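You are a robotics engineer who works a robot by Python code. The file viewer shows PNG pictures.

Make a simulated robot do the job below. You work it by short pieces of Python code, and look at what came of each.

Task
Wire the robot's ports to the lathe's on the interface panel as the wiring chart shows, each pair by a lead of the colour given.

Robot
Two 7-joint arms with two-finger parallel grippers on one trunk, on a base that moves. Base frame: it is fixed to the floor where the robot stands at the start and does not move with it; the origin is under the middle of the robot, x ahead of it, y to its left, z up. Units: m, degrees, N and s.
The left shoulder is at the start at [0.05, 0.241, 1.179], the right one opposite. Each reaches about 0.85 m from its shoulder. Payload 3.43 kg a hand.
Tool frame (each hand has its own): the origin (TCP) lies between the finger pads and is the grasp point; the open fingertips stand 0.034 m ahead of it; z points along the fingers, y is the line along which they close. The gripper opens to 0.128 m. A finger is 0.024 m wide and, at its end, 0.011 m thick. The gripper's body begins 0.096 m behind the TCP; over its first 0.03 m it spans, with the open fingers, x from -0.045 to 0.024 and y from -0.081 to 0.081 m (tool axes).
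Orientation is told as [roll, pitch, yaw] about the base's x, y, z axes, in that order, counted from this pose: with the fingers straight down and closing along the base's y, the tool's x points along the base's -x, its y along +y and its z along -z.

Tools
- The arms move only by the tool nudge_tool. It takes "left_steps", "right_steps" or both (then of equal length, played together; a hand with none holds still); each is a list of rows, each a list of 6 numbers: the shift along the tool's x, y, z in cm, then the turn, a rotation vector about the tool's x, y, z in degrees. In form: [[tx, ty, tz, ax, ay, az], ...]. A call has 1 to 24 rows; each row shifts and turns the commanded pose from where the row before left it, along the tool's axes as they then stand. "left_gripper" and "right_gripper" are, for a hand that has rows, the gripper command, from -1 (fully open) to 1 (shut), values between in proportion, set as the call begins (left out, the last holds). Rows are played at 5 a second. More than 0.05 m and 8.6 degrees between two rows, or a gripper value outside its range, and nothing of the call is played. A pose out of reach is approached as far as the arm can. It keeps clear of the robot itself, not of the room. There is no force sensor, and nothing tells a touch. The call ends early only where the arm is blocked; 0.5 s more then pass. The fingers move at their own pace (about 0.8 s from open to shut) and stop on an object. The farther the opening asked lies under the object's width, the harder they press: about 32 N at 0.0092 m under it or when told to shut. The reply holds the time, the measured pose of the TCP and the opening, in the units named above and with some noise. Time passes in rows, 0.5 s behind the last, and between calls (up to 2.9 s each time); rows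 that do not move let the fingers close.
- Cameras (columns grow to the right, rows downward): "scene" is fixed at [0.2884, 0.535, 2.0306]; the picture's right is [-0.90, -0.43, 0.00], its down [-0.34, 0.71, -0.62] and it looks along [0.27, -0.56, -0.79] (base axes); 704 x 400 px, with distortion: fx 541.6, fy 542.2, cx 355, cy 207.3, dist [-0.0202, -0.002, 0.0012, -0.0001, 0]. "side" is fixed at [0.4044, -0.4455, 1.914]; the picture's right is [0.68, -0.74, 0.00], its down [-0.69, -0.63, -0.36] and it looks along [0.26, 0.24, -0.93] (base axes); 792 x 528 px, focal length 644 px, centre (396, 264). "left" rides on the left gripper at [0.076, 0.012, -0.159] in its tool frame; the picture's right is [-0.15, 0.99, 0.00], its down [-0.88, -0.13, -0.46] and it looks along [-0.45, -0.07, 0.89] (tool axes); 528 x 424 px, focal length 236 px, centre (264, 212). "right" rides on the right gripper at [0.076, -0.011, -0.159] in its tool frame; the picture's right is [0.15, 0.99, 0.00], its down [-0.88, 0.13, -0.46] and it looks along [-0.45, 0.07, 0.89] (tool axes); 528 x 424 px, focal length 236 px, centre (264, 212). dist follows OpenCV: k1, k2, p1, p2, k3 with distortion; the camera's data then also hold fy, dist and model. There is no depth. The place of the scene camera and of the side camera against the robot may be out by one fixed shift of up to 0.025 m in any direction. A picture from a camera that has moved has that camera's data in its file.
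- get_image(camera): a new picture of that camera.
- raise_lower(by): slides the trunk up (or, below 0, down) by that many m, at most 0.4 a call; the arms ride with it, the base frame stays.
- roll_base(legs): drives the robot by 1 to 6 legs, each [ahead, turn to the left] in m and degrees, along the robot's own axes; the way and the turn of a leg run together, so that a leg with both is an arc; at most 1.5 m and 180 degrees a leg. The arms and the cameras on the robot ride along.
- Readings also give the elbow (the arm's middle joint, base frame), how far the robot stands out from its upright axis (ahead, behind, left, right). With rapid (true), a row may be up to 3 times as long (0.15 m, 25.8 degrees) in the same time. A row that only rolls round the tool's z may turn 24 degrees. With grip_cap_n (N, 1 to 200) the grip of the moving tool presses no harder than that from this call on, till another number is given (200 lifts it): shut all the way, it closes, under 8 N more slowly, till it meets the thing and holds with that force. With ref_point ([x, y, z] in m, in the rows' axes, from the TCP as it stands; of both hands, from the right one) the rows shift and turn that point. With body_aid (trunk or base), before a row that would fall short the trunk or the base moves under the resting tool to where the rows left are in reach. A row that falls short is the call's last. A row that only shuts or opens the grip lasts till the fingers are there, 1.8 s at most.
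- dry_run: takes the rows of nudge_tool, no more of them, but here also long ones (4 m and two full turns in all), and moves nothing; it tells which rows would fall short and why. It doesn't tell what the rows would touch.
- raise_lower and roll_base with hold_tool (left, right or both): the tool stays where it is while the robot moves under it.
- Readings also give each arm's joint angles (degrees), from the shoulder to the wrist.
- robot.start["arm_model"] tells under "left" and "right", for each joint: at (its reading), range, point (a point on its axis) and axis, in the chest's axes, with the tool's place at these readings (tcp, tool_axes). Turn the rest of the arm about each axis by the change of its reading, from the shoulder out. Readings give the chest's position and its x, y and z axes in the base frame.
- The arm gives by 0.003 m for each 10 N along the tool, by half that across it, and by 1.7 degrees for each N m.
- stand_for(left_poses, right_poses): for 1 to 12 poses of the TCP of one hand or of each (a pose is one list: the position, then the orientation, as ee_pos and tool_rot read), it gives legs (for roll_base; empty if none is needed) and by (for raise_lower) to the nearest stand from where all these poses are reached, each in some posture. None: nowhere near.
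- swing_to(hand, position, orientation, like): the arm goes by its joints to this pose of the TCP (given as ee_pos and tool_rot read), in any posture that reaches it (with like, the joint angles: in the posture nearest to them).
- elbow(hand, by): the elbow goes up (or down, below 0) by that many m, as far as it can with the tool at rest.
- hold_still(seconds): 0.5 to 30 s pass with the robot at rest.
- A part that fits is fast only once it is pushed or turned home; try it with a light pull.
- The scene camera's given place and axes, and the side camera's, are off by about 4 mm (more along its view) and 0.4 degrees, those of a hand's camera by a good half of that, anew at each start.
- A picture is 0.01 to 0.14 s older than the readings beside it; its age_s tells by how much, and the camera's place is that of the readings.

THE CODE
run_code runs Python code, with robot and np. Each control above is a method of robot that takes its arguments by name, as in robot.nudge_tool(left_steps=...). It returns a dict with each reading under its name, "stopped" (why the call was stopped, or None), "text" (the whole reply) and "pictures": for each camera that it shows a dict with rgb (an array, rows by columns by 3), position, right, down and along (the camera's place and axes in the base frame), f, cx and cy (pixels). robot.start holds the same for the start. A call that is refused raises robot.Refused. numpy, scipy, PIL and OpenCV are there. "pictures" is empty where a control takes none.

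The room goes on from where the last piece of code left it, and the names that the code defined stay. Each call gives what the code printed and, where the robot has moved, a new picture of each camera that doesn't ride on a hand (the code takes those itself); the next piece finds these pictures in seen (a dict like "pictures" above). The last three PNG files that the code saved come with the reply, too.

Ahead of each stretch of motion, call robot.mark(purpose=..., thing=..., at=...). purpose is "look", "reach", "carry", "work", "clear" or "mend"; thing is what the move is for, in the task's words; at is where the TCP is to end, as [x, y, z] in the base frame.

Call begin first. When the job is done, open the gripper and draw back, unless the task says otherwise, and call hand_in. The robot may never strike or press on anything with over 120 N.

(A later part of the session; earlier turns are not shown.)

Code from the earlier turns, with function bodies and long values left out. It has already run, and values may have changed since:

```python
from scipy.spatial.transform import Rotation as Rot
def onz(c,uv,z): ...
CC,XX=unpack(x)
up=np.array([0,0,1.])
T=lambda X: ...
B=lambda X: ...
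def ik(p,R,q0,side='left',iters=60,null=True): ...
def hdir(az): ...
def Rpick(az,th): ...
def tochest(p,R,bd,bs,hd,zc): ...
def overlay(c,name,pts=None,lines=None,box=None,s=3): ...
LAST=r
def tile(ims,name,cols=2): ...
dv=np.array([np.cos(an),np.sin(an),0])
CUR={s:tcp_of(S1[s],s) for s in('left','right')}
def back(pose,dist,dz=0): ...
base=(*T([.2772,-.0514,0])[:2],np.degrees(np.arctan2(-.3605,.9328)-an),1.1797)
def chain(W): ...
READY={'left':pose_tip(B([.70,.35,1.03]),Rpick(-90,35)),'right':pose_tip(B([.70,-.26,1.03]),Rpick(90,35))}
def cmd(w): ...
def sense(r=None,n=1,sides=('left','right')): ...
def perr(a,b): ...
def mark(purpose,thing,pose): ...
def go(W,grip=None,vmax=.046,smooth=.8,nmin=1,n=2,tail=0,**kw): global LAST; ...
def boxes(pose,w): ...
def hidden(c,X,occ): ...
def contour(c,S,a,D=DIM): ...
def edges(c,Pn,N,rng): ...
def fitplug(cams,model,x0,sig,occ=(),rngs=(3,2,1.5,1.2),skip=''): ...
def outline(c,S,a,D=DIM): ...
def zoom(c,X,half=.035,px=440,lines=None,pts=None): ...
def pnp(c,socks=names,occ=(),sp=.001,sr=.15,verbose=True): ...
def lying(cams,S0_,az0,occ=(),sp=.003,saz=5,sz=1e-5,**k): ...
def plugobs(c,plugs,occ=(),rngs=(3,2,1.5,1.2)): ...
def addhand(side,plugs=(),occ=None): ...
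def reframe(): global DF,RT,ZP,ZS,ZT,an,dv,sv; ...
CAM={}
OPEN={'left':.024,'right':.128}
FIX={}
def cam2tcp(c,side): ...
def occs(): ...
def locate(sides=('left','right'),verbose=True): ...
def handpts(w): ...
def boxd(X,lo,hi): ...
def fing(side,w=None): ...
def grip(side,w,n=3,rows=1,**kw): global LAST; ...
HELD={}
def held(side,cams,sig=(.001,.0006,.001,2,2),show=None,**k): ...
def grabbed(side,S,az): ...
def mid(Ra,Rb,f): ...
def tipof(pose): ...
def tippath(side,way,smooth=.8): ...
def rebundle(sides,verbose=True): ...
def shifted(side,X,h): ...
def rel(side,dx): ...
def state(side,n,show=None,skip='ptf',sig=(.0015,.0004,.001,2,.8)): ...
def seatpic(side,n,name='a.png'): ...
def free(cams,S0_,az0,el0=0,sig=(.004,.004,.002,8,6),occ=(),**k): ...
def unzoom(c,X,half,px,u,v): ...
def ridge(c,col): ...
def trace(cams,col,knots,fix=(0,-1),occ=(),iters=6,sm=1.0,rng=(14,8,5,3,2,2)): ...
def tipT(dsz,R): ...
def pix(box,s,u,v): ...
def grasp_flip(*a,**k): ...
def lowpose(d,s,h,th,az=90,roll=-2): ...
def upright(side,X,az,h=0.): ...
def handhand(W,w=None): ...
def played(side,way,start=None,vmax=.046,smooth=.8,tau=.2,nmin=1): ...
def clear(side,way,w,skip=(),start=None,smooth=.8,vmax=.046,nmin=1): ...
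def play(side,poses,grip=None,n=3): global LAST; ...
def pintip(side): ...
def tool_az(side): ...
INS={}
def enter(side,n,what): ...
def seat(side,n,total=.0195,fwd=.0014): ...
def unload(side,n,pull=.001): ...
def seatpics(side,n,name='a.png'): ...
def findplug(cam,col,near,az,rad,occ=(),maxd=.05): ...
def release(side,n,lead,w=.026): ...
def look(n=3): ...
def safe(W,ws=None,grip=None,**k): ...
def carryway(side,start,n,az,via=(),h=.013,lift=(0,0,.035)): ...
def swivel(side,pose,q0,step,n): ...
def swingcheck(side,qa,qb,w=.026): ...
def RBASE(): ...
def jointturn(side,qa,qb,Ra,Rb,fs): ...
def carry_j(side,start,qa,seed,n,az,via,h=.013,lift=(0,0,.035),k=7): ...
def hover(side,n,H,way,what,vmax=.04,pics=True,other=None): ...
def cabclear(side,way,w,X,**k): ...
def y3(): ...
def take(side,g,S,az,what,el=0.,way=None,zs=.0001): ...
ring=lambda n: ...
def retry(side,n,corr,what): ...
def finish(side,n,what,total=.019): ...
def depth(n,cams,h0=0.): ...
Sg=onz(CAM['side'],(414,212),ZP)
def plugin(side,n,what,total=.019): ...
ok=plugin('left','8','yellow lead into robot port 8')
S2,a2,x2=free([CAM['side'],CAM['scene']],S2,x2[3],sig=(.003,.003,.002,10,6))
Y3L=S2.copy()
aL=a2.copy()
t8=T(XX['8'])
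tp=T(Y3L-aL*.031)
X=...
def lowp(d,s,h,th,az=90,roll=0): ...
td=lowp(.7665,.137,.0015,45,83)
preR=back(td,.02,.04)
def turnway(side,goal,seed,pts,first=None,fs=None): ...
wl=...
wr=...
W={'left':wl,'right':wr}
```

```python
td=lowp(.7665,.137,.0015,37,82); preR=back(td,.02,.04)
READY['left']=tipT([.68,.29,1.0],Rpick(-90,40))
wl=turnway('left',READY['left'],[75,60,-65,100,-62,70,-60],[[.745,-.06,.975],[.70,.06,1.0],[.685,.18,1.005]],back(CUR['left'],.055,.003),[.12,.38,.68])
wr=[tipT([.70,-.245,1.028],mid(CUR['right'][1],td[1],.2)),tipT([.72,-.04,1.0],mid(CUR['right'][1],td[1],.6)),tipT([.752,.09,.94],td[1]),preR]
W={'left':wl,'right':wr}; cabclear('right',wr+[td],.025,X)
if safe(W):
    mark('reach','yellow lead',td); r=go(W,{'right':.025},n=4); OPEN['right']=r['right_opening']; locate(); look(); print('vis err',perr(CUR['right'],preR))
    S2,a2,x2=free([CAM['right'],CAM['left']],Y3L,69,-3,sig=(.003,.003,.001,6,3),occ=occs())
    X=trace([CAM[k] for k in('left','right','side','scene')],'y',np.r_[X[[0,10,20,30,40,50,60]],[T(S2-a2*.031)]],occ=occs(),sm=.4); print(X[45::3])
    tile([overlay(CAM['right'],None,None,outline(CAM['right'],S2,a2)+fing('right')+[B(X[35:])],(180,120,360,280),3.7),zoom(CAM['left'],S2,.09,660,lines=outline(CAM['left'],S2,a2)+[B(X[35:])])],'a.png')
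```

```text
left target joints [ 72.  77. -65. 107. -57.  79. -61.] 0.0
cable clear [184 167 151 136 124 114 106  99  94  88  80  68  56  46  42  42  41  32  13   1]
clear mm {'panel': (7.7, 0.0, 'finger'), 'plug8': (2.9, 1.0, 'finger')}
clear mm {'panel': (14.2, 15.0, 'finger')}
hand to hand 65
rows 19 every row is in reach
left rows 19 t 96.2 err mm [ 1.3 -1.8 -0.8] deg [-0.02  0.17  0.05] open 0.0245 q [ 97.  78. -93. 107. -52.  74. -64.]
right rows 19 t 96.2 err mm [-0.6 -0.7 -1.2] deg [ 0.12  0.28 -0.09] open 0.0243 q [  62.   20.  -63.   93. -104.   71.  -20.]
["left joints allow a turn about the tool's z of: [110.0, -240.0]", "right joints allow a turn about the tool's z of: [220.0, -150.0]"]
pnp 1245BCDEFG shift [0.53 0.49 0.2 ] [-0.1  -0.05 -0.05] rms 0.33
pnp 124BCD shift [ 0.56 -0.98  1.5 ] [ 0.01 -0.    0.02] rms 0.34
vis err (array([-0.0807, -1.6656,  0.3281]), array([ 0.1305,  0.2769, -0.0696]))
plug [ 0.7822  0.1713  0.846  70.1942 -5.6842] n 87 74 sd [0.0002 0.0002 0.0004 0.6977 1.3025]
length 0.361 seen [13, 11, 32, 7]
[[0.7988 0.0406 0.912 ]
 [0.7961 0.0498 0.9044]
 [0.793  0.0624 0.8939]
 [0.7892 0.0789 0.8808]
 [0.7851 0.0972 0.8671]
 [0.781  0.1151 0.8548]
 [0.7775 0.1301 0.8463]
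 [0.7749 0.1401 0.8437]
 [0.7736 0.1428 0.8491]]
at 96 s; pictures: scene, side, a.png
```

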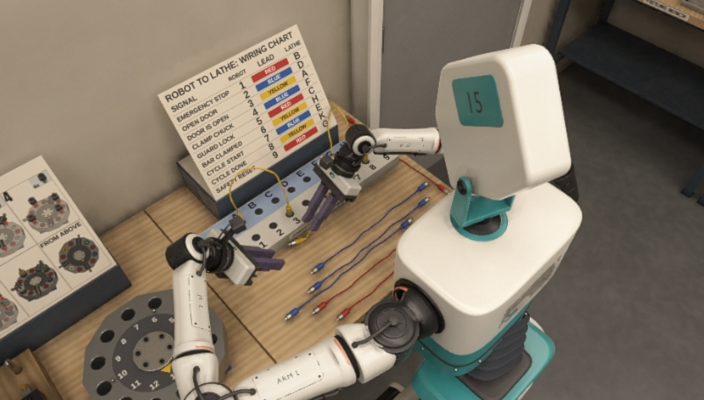

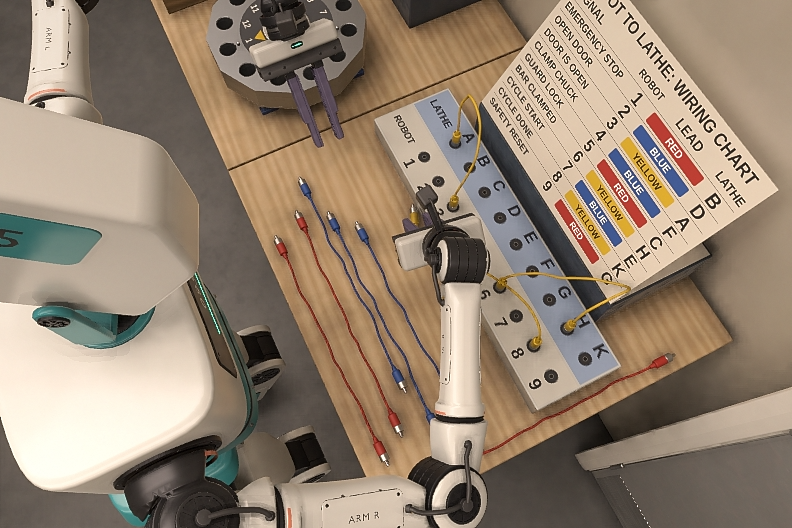

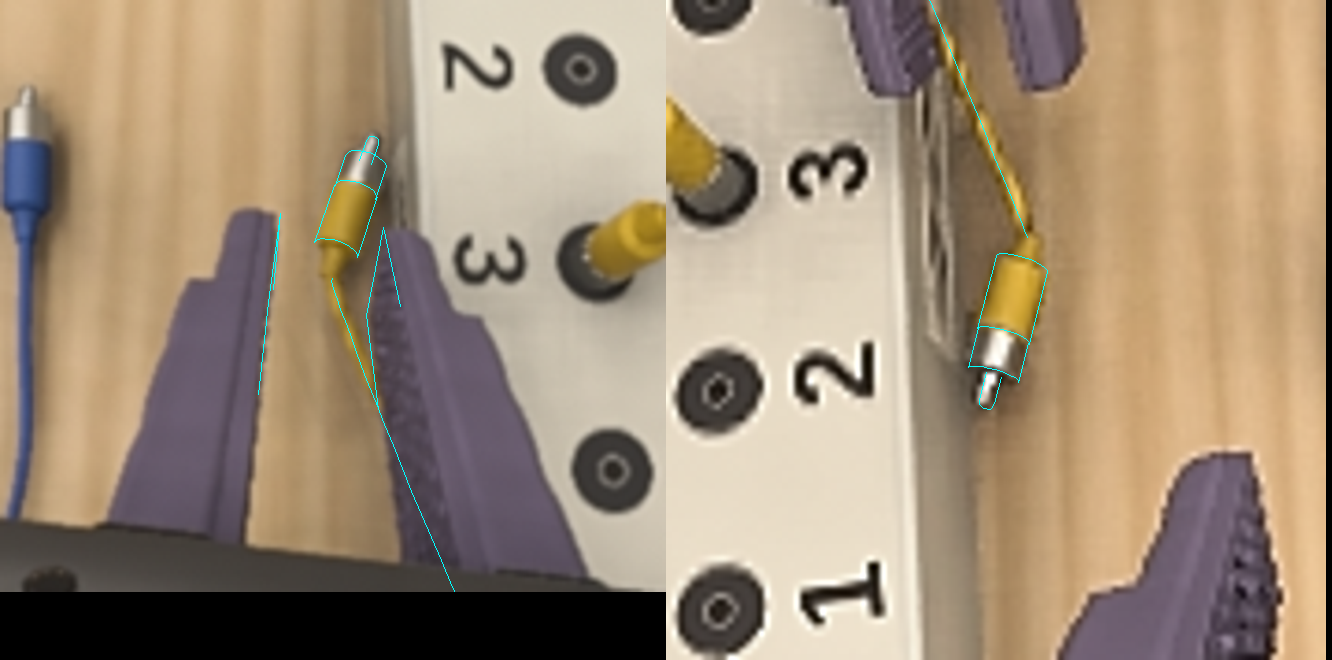

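```python
import inspect
names=[k for k,v in globals().items() if inspect.isfunction(v)]
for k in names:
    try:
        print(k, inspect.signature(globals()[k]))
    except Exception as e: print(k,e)
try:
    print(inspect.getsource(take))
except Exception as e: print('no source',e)
print(OPEN, HELD, FIX)
```

```text
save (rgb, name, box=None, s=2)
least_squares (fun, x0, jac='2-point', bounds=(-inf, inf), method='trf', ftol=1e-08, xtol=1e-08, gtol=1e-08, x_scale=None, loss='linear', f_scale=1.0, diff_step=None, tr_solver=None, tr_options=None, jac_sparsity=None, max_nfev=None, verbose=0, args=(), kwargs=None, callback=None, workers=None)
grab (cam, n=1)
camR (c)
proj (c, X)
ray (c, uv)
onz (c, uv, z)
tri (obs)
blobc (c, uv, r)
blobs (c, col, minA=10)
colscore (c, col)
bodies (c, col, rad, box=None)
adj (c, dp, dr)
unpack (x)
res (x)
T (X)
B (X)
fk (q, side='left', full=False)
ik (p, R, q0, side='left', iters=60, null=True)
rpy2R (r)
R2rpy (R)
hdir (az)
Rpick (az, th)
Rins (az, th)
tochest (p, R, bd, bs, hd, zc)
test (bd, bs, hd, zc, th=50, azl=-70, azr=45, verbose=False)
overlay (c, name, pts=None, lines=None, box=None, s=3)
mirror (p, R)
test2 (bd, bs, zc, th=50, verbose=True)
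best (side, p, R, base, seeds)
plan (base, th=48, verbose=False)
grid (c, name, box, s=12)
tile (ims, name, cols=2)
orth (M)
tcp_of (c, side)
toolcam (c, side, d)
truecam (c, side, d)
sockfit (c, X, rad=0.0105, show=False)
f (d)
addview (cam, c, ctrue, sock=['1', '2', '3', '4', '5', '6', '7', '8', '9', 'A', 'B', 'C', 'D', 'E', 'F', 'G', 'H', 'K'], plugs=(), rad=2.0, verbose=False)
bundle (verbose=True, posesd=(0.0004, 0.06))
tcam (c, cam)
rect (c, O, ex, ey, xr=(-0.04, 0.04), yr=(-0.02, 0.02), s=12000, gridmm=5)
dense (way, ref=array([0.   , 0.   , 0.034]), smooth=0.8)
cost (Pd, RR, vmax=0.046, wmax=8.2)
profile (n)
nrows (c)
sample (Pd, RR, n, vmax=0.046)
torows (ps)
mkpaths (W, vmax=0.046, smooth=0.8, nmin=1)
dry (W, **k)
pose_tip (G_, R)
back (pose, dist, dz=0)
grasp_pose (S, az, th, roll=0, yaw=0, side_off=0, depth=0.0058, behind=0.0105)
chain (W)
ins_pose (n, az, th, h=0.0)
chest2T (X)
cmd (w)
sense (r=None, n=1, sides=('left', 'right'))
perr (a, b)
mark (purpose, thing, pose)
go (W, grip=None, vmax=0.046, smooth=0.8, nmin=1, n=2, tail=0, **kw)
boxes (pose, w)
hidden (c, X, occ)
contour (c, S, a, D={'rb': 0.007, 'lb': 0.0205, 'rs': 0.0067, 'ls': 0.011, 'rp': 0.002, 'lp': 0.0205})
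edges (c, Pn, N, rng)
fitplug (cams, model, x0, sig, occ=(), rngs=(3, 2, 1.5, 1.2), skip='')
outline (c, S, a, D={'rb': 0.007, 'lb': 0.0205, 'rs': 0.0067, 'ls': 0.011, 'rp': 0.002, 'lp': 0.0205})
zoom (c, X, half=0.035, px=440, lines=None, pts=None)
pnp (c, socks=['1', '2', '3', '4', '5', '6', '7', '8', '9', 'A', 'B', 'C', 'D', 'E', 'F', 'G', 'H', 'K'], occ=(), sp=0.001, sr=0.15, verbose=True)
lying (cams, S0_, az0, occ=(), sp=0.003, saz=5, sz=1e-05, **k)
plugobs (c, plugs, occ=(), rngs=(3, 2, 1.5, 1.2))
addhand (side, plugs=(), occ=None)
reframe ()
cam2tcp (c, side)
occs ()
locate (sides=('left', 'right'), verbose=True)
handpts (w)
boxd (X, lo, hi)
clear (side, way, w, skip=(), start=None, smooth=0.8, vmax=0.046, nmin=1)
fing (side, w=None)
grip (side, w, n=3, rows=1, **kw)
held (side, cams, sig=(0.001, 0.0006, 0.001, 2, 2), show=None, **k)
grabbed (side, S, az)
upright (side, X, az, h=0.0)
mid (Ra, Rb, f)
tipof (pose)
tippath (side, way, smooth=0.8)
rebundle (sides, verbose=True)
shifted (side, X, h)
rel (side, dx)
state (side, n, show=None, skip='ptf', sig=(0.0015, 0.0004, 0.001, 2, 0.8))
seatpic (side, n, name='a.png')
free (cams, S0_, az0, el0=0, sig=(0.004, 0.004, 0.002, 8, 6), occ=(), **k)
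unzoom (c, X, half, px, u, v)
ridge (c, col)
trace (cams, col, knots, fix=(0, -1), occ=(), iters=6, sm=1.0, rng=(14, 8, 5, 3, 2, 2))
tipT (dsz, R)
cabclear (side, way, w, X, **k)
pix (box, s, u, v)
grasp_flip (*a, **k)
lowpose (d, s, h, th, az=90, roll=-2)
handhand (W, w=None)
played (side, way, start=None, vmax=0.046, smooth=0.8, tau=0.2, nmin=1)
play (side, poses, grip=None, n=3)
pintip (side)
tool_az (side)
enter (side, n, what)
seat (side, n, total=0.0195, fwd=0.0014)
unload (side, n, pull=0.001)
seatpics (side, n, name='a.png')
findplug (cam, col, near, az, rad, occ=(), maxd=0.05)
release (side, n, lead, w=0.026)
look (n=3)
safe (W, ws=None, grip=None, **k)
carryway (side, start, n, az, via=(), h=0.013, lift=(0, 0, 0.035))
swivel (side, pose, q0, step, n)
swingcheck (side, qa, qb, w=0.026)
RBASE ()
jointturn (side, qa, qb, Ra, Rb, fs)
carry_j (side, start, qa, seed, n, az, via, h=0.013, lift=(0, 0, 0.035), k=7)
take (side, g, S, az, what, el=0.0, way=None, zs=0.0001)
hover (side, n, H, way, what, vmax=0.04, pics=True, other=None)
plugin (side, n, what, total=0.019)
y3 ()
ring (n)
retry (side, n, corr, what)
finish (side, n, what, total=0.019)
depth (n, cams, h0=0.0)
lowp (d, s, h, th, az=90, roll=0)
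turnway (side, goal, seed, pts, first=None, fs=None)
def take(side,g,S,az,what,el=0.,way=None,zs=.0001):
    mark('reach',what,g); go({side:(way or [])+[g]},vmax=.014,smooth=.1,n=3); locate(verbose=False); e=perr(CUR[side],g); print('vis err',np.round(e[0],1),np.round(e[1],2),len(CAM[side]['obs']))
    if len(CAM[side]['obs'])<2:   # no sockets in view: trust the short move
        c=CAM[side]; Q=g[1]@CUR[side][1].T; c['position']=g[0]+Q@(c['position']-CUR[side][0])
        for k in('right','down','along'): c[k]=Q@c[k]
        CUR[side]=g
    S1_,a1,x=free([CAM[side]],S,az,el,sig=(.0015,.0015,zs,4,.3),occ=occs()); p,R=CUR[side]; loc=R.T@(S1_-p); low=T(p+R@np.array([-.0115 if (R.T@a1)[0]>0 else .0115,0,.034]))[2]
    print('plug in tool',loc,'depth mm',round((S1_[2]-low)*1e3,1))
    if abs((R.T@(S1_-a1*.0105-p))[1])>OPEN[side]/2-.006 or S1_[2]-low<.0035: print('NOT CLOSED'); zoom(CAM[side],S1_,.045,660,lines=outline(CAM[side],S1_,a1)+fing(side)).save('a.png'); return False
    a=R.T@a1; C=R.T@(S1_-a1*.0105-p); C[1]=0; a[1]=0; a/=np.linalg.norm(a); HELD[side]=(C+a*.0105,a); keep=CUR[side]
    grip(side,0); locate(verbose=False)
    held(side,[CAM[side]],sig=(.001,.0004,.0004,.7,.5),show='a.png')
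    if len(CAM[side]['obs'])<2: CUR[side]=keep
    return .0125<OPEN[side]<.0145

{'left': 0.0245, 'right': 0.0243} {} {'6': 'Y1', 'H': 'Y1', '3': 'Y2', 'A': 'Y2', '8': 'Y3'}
at 96 s; pictures: none, as the robot has not moved
```

```python
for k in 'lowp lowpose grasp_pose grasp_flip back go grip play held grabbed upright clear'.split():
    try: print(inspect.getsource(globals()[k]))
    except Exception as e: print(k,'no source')
look(); sense(None,3); locate()
overlay(CAM['side'],'a.png',None,None,None,1.8); overlay(CAM['right'],'b.png',None,fing('right'),None,2.2); overlay(CAM['scene'],'c.png',None,None,None,1.8)
print(T(tipof(CUR['right'])), T(tipof(td)), T(tipof(preR)))
```

```text
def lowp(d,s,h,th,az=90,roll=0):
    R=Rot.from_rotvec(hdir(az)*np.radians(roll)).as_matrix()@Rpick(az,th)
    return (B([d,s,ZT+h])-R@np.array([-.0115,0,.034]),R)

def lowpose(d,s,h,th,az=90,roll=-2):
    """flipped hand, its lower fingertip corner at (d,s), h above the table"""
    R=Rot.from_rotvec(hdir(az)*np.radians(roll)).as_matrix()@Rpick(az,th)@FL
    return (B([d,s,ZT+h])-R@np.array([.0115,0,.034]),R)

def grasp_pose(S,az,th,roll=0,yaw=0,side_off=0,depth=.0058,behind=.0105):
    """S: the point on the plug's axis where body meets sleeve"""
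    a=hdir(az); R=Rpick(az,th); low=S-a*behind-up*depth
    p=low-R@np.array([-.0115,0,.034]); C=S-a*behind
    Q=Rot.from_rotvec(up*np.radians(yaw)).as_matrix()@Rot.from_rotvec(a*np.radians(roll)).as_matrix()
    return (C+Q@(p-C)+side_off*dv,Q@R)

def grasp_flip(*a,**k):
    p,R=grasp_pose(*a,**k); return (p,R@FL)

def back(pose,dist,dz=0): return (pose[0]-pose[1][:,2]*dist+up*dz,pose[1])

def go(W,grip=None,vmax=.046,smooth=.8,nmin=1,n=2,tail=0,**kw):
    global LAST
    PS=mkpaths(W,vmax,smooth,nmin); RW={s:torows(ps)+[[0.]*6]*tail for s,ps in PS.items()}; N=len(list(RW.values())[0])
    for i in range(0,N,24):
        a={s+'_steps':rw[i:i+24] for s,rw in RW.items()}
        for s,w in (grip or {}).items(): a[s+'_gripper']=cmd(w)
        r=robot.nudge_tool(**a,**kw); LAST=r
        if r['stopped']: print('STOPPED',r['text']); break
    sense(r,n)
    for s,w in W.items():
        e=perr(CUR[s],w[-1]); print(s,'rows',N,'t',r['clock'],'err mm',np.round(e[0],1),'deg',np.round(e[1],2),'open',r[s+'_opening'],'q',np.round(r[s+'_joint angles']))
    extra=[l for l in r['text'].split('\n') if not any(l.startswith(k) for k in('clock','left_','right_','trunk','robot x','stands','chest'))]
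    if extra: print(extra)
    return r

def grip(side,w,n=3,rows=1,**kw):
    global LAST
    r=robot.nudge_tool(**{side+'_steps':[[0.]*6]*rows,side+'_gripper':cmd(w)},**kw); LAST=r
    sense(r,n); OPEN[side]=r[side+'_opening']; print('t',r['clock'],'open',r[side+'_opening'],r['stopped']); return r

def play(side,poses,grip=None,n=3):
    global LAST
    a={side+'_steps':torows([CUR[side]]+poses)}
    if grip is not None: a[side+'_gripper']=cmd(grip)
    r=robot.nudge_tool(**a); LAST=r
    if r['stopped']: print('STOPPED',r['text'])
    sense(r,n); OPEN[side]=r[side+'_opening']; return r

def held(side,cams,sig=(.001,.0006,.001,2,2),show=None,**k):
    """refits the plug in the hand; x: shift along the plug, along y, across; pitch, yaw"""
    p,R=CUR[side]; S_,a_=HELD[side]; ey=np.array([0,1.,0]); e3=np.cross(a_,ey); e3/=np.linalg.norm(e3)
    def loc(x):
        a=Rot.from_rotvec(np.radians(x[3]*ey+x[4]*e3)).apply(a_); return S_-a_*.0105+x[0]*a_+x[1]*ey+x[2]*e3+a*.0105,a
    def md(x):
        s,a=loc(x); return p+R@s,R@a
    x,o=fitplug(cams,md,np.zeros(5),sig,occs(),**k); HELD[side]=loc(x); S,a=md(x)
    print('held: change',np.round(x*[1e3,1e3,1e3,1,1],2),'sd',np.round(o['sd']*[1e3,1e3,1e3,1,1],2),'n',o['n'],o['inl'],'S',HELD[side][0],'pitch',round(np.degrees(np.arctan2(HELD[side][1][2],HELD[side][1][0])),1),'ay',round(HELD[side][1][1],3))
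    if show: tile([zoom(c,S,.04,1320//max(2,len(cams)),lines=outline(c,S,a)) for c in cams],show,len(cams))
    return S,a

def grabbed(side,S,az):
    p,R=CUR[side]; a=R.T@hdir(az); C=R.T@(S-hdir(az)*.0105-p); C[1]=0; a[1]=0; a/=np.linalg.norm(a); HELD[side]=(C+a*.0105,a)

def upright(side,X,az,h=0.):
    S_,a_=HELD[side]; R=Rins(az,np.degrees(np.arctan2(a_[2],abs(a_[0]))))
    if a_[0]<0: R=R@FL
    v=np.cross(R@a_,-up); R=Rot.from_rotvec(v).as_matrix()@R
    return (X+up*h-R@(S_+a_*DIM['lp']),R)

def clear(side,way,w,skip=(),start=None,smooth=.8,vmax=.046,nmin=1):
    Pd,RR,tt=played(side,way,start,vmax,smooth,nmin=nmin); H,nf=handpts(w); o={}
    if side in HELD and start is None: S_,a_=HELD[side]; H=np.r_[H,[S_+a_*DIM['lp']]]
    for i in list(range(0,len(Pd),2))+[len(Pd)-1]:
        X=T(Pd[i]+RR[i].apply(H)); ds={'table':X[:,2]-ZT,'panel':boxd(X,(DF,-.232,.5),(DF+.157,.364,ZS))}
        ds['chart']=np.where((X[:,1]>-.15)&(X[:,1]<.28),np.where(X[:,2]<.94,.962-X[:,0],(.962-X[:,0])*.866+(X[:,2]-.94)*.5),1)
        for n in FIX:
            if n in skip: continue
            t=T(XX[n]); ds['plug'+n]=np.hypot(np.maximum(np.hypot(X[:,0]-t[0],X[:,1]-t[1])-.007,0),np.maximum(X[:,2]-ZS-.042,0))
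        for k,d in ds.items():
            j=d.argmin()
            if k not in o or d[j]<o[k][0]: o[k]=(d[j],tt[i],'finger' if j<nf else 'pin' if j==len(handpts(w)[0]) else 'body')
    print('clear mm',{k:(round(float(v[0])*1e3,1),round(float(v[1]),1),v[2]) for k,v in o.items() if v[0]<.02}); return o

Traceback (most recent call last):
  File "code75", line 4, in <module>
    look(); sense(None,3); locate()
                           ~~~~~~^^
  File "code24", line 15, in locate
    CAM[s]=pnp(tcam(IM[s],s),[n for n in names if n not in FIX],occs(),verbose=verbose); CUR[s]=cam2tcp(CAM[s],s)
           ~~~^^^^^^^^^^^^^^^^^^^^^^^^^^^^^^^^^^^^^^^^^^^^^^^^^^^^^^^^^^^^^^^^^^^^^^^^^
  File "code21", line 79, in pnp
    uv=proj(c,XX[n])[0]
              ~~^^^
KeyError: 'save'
at 96 s; pictures: none, as the robot has not moved
```

```python
names=['1','2','3','4','5','6','7','8','9','A','B','C','D','E','F','G','H','K']
look(); sense(None,3); locate()
overlay(CAM['side'],'a.png',None,None,None,1.8); overlay(CAM['right'],'b.png',None,fing('right'),None,2.2); overlay(CAM['scene'],'c.png',None,None,None,1.8)
print(T(tipof(CUR['right'])), T(tipof(td)), T(tipof(preR)))
```

```text
pnp 1245BCDEFG shift [0.53 0.48 0.2 ] [-0.1  -0.05 -0.05] rms 0.33
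pnp 124BCD shift [ 0.56 -0.98  1.5 ] [ 0.01 -0.    0.02] rms 0.34
[0.7659 0.1326 0.9039] [0.7678 0.1461 0.8476] [0.7661 0.1342 0.9036]
at 96 s; pictures: a.png, b.png, c.png
```

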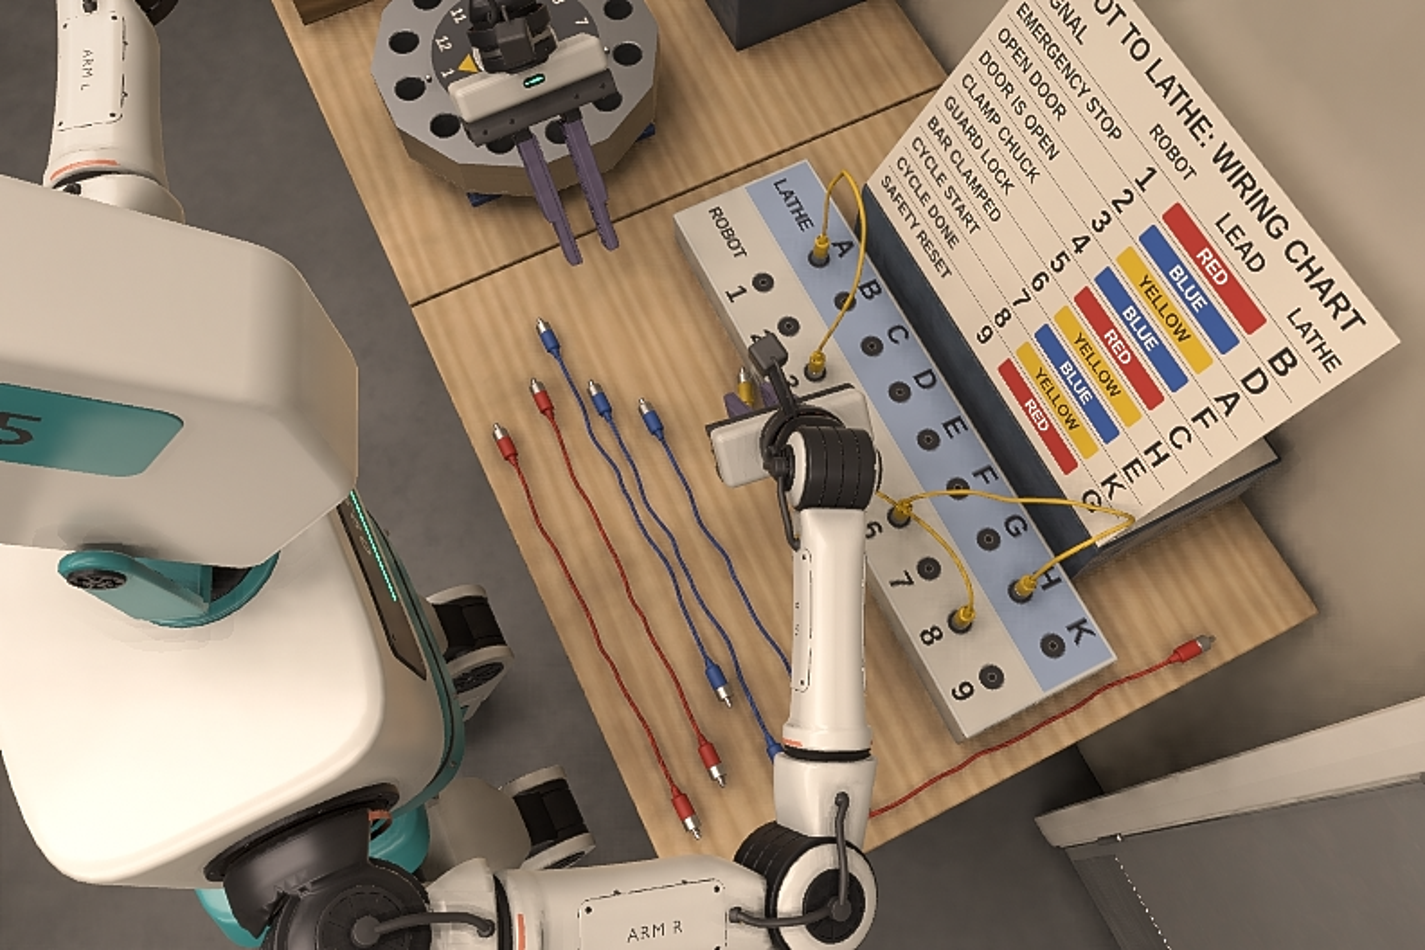

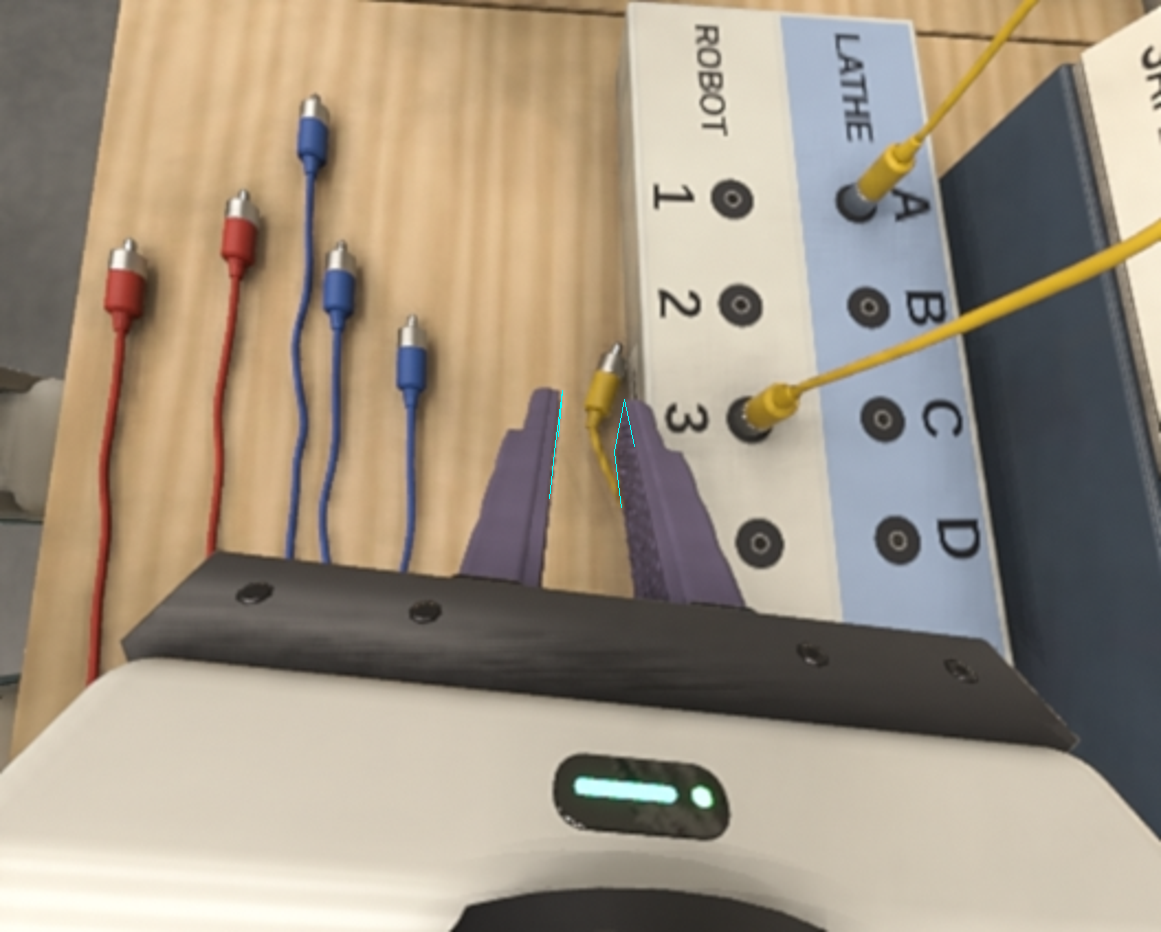

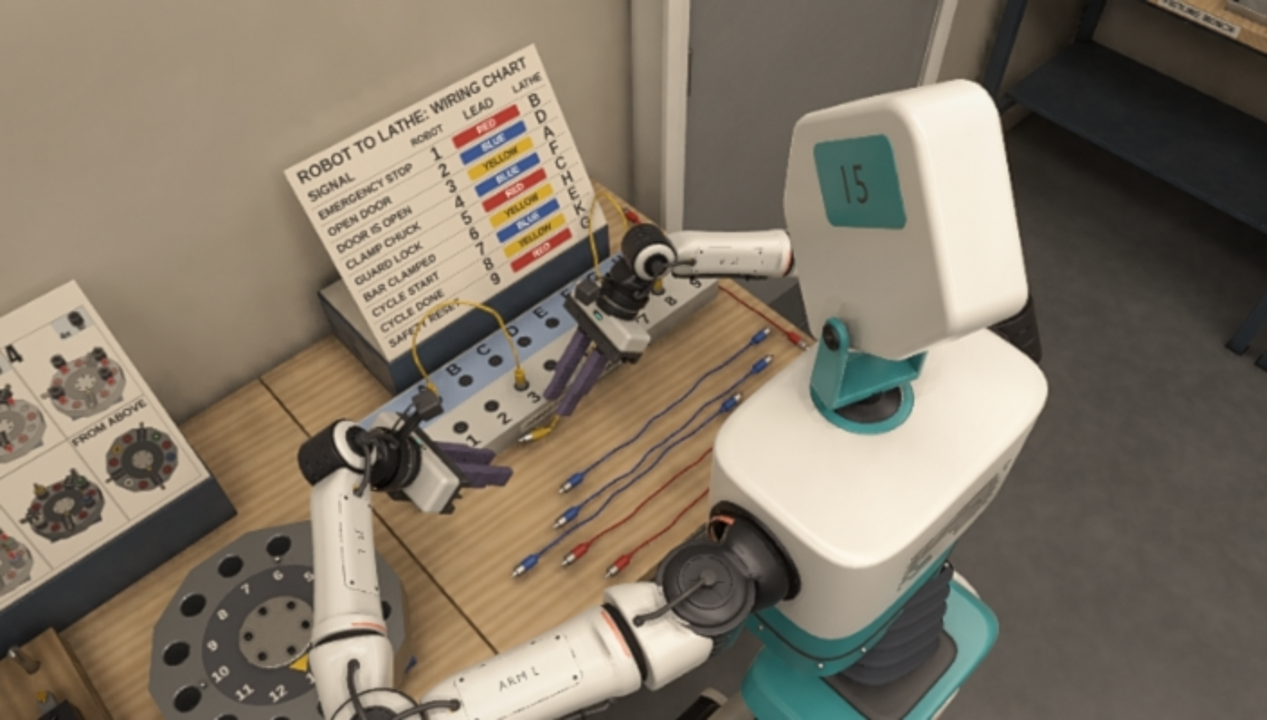

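```python
S2,a2,x2=free([CAM['right'],CAM['left'],CAM['scene']],S2,70,-5,sig=(.002,.002,.001,4,3),occ=occs())
def fbox(pose,w,z0=-.01):
    p,R=pose; L=[]
    for sg in(-1,1):
        for y in(w/2,w/2+.011): L.append([p+R@np.array([a,sg*y,b]) for a,b in((-.0115,z0),(-.0115,.034),(.0115,.034),(.0115,z0))])
    return L
face=[B([DF,s,z]) for s,z in((.08,ZT),(.22,ZT),(.22,ZS),(.08,ZS),(.08,ZT))]
tile([zoom(CAM[k],S2-a2*.025,.05,660,lines=outline(CAM[k],S2,a2)+fbox(td,.0243)+[face,list(B(X))]) for k in('right','left')],'a.png',2)
for sg in(-1,1):
    print(sg,[np.round(T(td[0]+td[1]@np.array([a,sg*y,.034])),4) for a in(-.012,.012) for y in(.01215,.0232)])
print(np.round(X[::4],4))
clear('right',[td],.0243,vmax=.014,smooth=.1)
cabclear('right',[td],.0243,X)
```

```text
plug [ 0.7821  0.1712  0.8462 69.7035 -5.0526] n 132 108 sd [0.0001 0.0002 0.0003 0.5977 1.267 ]
-1 [array([0.7544, 0.1383, 0.8404]), array([0.7435, 0.1398, 0.8404]), array([0.7571, 0.1573, 0.8548]), array([0.7461, 0.1588, 0.8548])]
1 [array([0.7785, 0.1349, 0.8404]), array([0.7894, 0.1334, 0.8404]), array([0.7811, 0.1539, 0.8548]), array([0.7921, 0.1524, 0.8548])]
[[ 0.8417 -0.1398  0.9254]
 [ 0.8419 -0.1341  0.9495]
 [ 0.8412 -0.1226  0.9651]
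 [ 0.8397 -0.1069  0.973 ]
 [ 0.8372 -0.0886  0.9743]
 [ 0.8338 -0.0692  0.97  ]
 [ 0.8294 -0.0499  0.9614]
 [ 0.824  -0.0307  0.9505]
 [ 0.8178 -0.0114  0.9394]
 [ 0.8109  0.0078  0.93  ]
 [ 0.8044  0.0248  0.9218]
 [ 0.7997  0.0377  0.9141]
 [ 0.7961  0.0498  0.9044]
 [ 0.7918  0.0675  0.8898]
 [ 0.7864  0.0911  0.8716]
 [ 0.781   0.1151  0.8548]
 [ 0.7765  0.1341  0.8447]
 [ 0.7739  0.1429  0.8463]]
clear mm {'table': (1.2, 10.0, 'finger'), 'panel': (2.1, 10.0, 'finger')}
cable clear [37 35 33 31 29 27 25 23 21 19 16 14 12 10  8  5  4  2  1  1]
at 96 s; pictures: a.png
```

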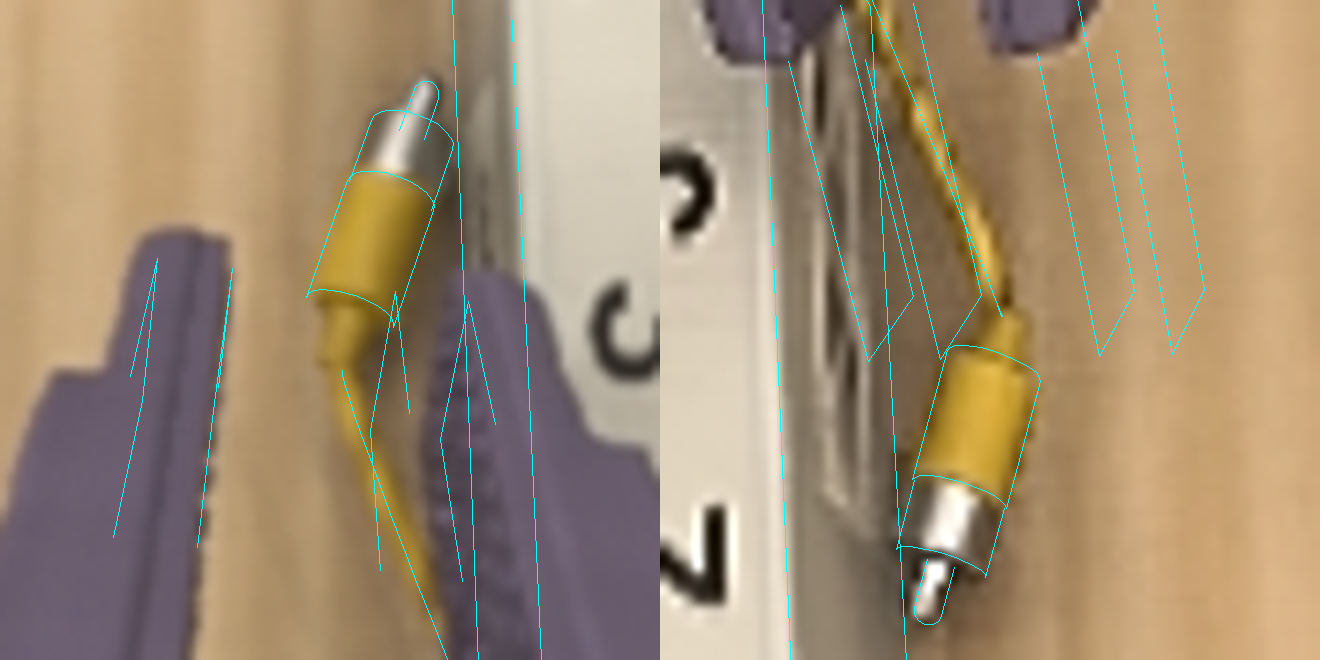

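```python
def plugpts(S,a):
    e1=np.cross(a,up); e1/=np.linalg.norm(e1); e2=np.cross(a,e1); P=[]
    for t,r in [(t,.007) for t in np.linspace(-.0205,.011,14)]+[(t,r) for t,r in zip(np.linspace(-.0205,-.030,5),np.linspace(.0045,.003,5))]:
        P+=[S+a*t+r*(np.cos(u)*e1+np.sin(u)*e2) for u in np.linspace(0,2*np.pi,24,endpoint=False)]
    return np.array(P)
def fboxes(w):
    o=[]
    for sg in(-1,1):
        for z0,z1,t in((-.010,.034,.011),(-.096,-.010,.016)):
            ys=sorted([sg*w/2,sg*(w/2+t)]); o.append((np.array([-.012,ys[0],z0]),np.array([.012,ys[1],z1])))
    return o
def fdist(pose,w,P): L=(P-pose[0])@pose[1]; return min(boxd(L,lo,hi).min() for lo,hi in fboxes(w))
Xf=np.array([np.interp(np.linspace(0,69,400),np.arange(70),X[:,i]) for i in range(3)]).T
for d_,s_,h_,th_,az_,ro in[(.7665,.137,.0015,37,82,0),(.768,.138,.0025,37,85,-3),(.768,.138,.003,37,86,-4),(.768,.139,.003,42,85,-4),(.768,.140,.003,45,85,-3),(.7683,.140,.0035,45,87,-5)]:
    g_=lowp(d_,s_,h_,th_,az_,ro); H_,nf=handpts(.0243); Q_=T(g_[0]+H_@g_[1].T)
    print((d_,s_,h_,th_,az_,ro),'panel',round(boxd(Q_,(DF,-.232,.5),(DF+.157,.364,ZS)).min()*1e3,1),'table',round((Q_[:,2].min()-ZT)*1e3,1),'plug',round(fdist(g_,.0243,plugpts(S2,a2))*1e3,1),'cable axis',round(fdist(g_,.0243,B(Xf))*1e3,1))
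```

```text
(0.7665, 0.137, 0.0015, 37, 82, 0) panel 2.1 table 1.2 plug 0.5 cable axis 0.5
(0.768, 0.138, 0.0025, 37, 85, -3) panel 2.3 table 1.0 plug 0.7 cable axis 2.9
(0.768, 0.138, 0.003, 37, 86, -4) panel 2.5 table 1.1 plug 0.6 cable axis 3.2
(0.768, 0.139, 0.003, 42, 85, -4) panel 2.7 table 1.1 plug 1.3 cable axis 3.2
(0.768, 0.14, 0.003, 45, 85, -3) panel 2.5 table 1.4 plug 1.3 cable axis 3.4
(0.7683, 0.14, 0.0035, 45, 87, -5) panel 2.2 table 1.1 plug 1.5 cable axis 4.2
at 96 s; pictures: none, as the robot has not moved
```

```python
td=lowp(.768,.139,.003,42,85,-4)
w=[(back(td,.012,.026)[0]-dv*.001,td[1]),td]
ok=safe({'right':w},vmax=.014,smooth=.1); cabclear('right',w,.0243,X,smooth=.1)
if ok:
    mark('reach','yellow lead',td); r=go({'right':w},vmax=.014,smooth=.1,n=3); locate(); look(); print(np.round(perr(CUR['right'],td)[0],1))
    S2,a2,x2=free([CAM['right'],CAM['left'],CAM['scene']],S2,70,-5,sig=(.002,.002,.001,4,3),occ=occs())
    tile([zoom(CAM[k],S2-a2*.025,.05,660,lines=outline(CAM[k],S2,a2)+fing('right')+[face]) for k in('right','left')],'a.png',2)
```

```text
clear mm {'table': (1.1, 10.0, 'finger'), 'panel': (2.7, 10.0, 'finger')}
hand to hand 169
rows 6 every row is in reach
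cable clear [37 36 35 34 33 31 30 29 28 27 24 22 19 16 13 10  7  4  1 -1]
right rows 6 t 97.9 err mm [-1.5  1.9 -0.3] deg [-0.46 -0.13  0.15] open 0.0243 q [  54.   20.  -65.   91. -108.   60.  -29.]
["right joints allow a turn about the tool's z of: [230.0, -140.0]"]
pnp 1245BCDEFG shift [ 1.1  -0.22  0.17] [-0.04 -0.07 -0.05] rms 0.3
pnp 124BCD shift [ 1.25 -1.5   0.91] [-0.03 -0.03 -0.09] rms 0.32
[-0.1  0.3  0.6]
plug [ 0.7824  0.1714  0.8455 68.9128 -4.2635] n 124 100 sd [0.0001 0.0001 0.0002 0.5637 1.1124]
at 98 s; pictures: scene, side, a.png
```

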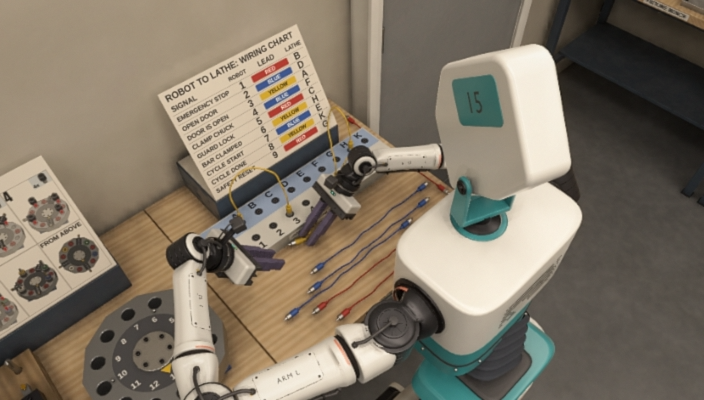

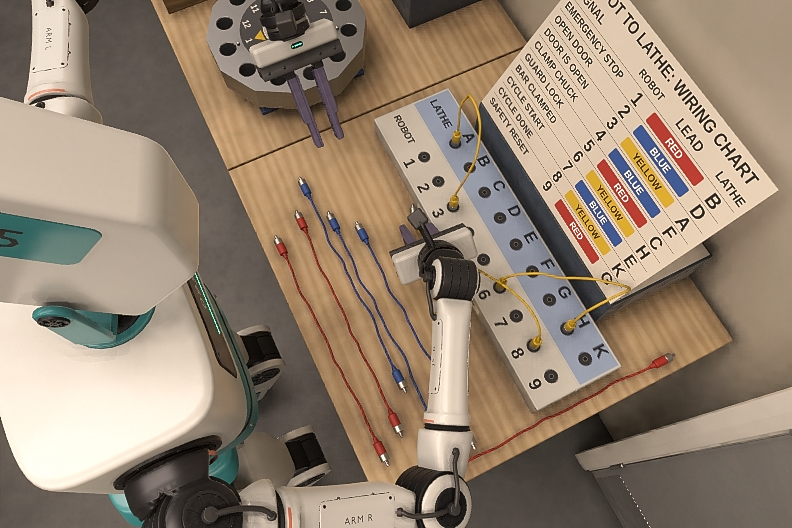

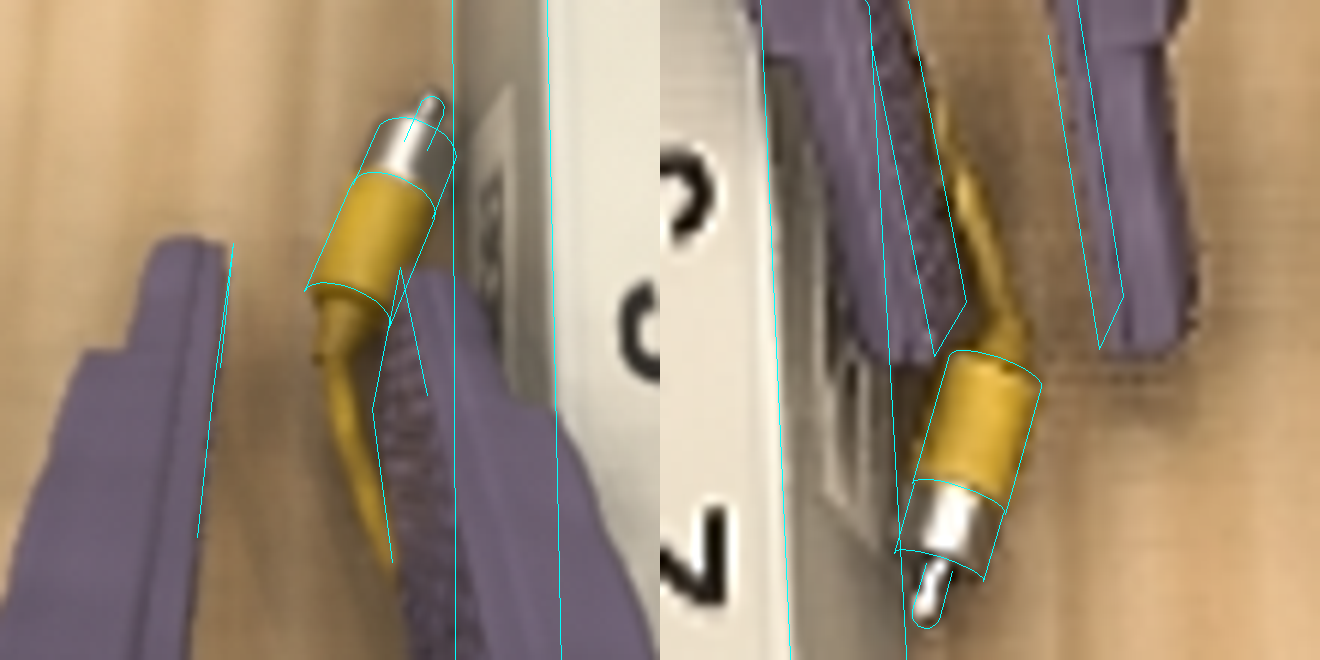

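```python
p1=lowp(.768,.1425,.0022,42,85,-2)
mark('work','yellow lead',p1)
R1=p1[1]; p0,R0=CUR['right']
r=play('right',[(p0,R0),(p0,R0),((p0+p1[0])/2,mid(R0,R1,.5)),p1],grip=0); locate(); look(); print(OPEN,np.round(perr(CUR['right'],p1)[0],1))
tile([zoom(CAM[k],S2-a2*.025,.05,660,lines=outline(CAM[k],S2,a2)+fing('right')+[face]) for k in('right','left')],'a.png',2)
```

```text
pnp 1245BCDEF shift [ 0.6  -0.56  0.35] [-0.1  -0.02 -0.06] rms 0.3
pnp 124BCD shift [ 0.51 -1.24  1.26] [-0.02 -0.02 -0.01] rms 0.33
{'left': 0.0245, 'right': 0.0026} [ 0.8 -1.8  2.5]
at 100 s; pictures: scene, side, a.png
```

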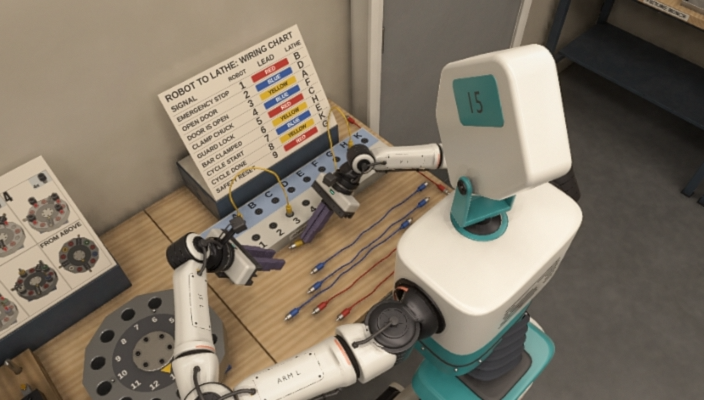

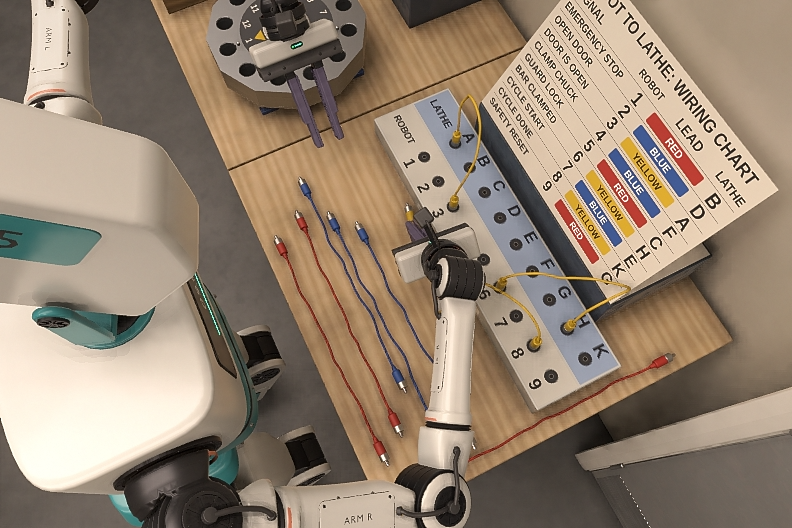

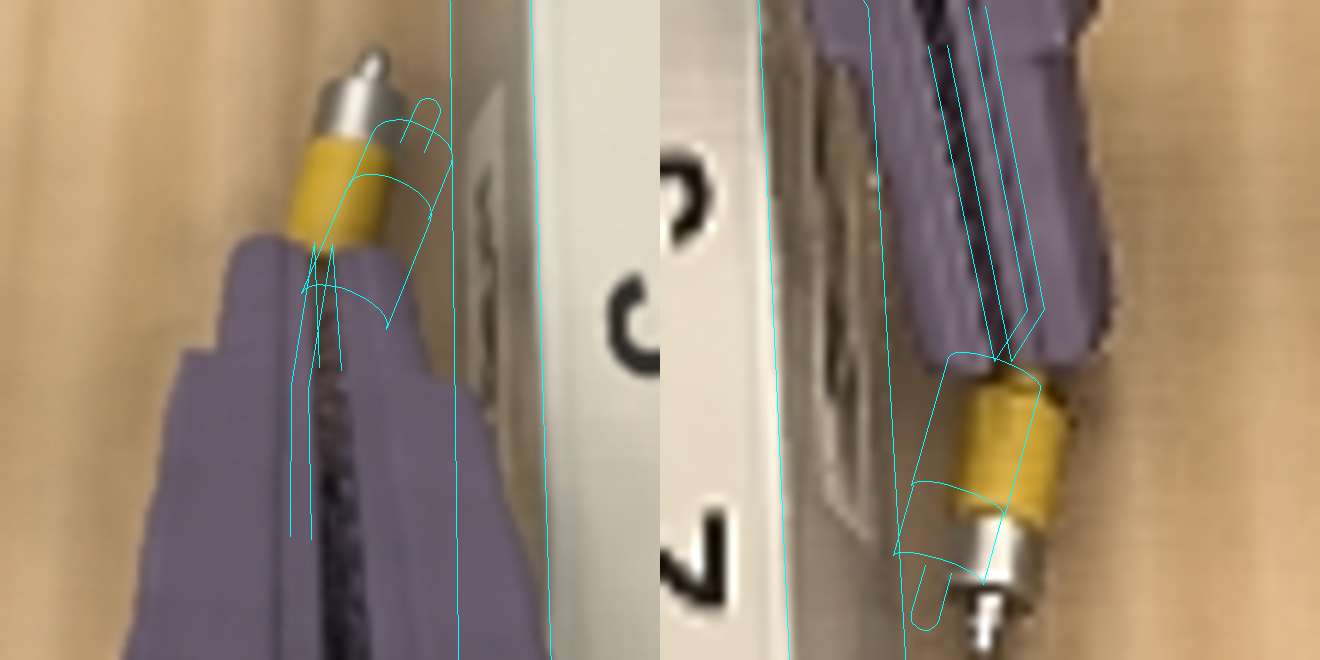

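```python
print(T(CUR['right'][0]+CUR['right'][1]@np.array([-.0115,0,.034])))
p2=lowp(.754,.1425,.0035,43,93,0); pm=lowp(.764,.1425,.0055,42.5,88,-1)
# rows are relative to the commanded pose, which is p1
mark('carry','yellow lead',p2); keep=CUR['right']; CUR['right']=p1
go({'right':[pm,p2]},vmax=.012,smooth=.2,n=3); locate(); look(); print(np.round(perr(CUR['right'],p2)[0],1))
S2,a2,x2=free([CAM['right'],CAM['left'],CAM['scene']],B([.754,.178,.847]),90,0,sig=(.004,.004,.003,8,8),occ=occs(),rngs=(8,5,3,2,1.5,1.2))
tile([zoom(CAM[k],S2-a2*.025,.05,660,lines=outline(CAM[k],S2,a2)+fing('right')+[face]) for k in('right','left')],'a.png',2)
```

```text
[0.7689 0.1409 0.844 ]
right rows 2 t 100.4 err mm [ 1.3  0.4 -1. ] deg [ 0.68 -0.06 -0.35] open 0.0025 q [ 55.  19. -63.  84. -97.  64. -42.]
["right joints allow a turn about the tool's z of: [230.0, -130.0]"]
pnp 1245BCDEF shift [ 0.5  -0.55  0.36] [-0.1  -0.03 -0.06] rms 0.29
pnp 12BC shift [-0.22 -1.16  1.73] [-0.    0.01 -0.02] rms 0.25
[ 1.1 -0.7  0.7]
plug [ 0.7628  0.1784  0.8455 82.671  -3.735 ] n 97 77 sd [0.0002 0.0002 0.0002 0.7817 2.0836]
at 100 s; pictures: scene, side, a.png
```

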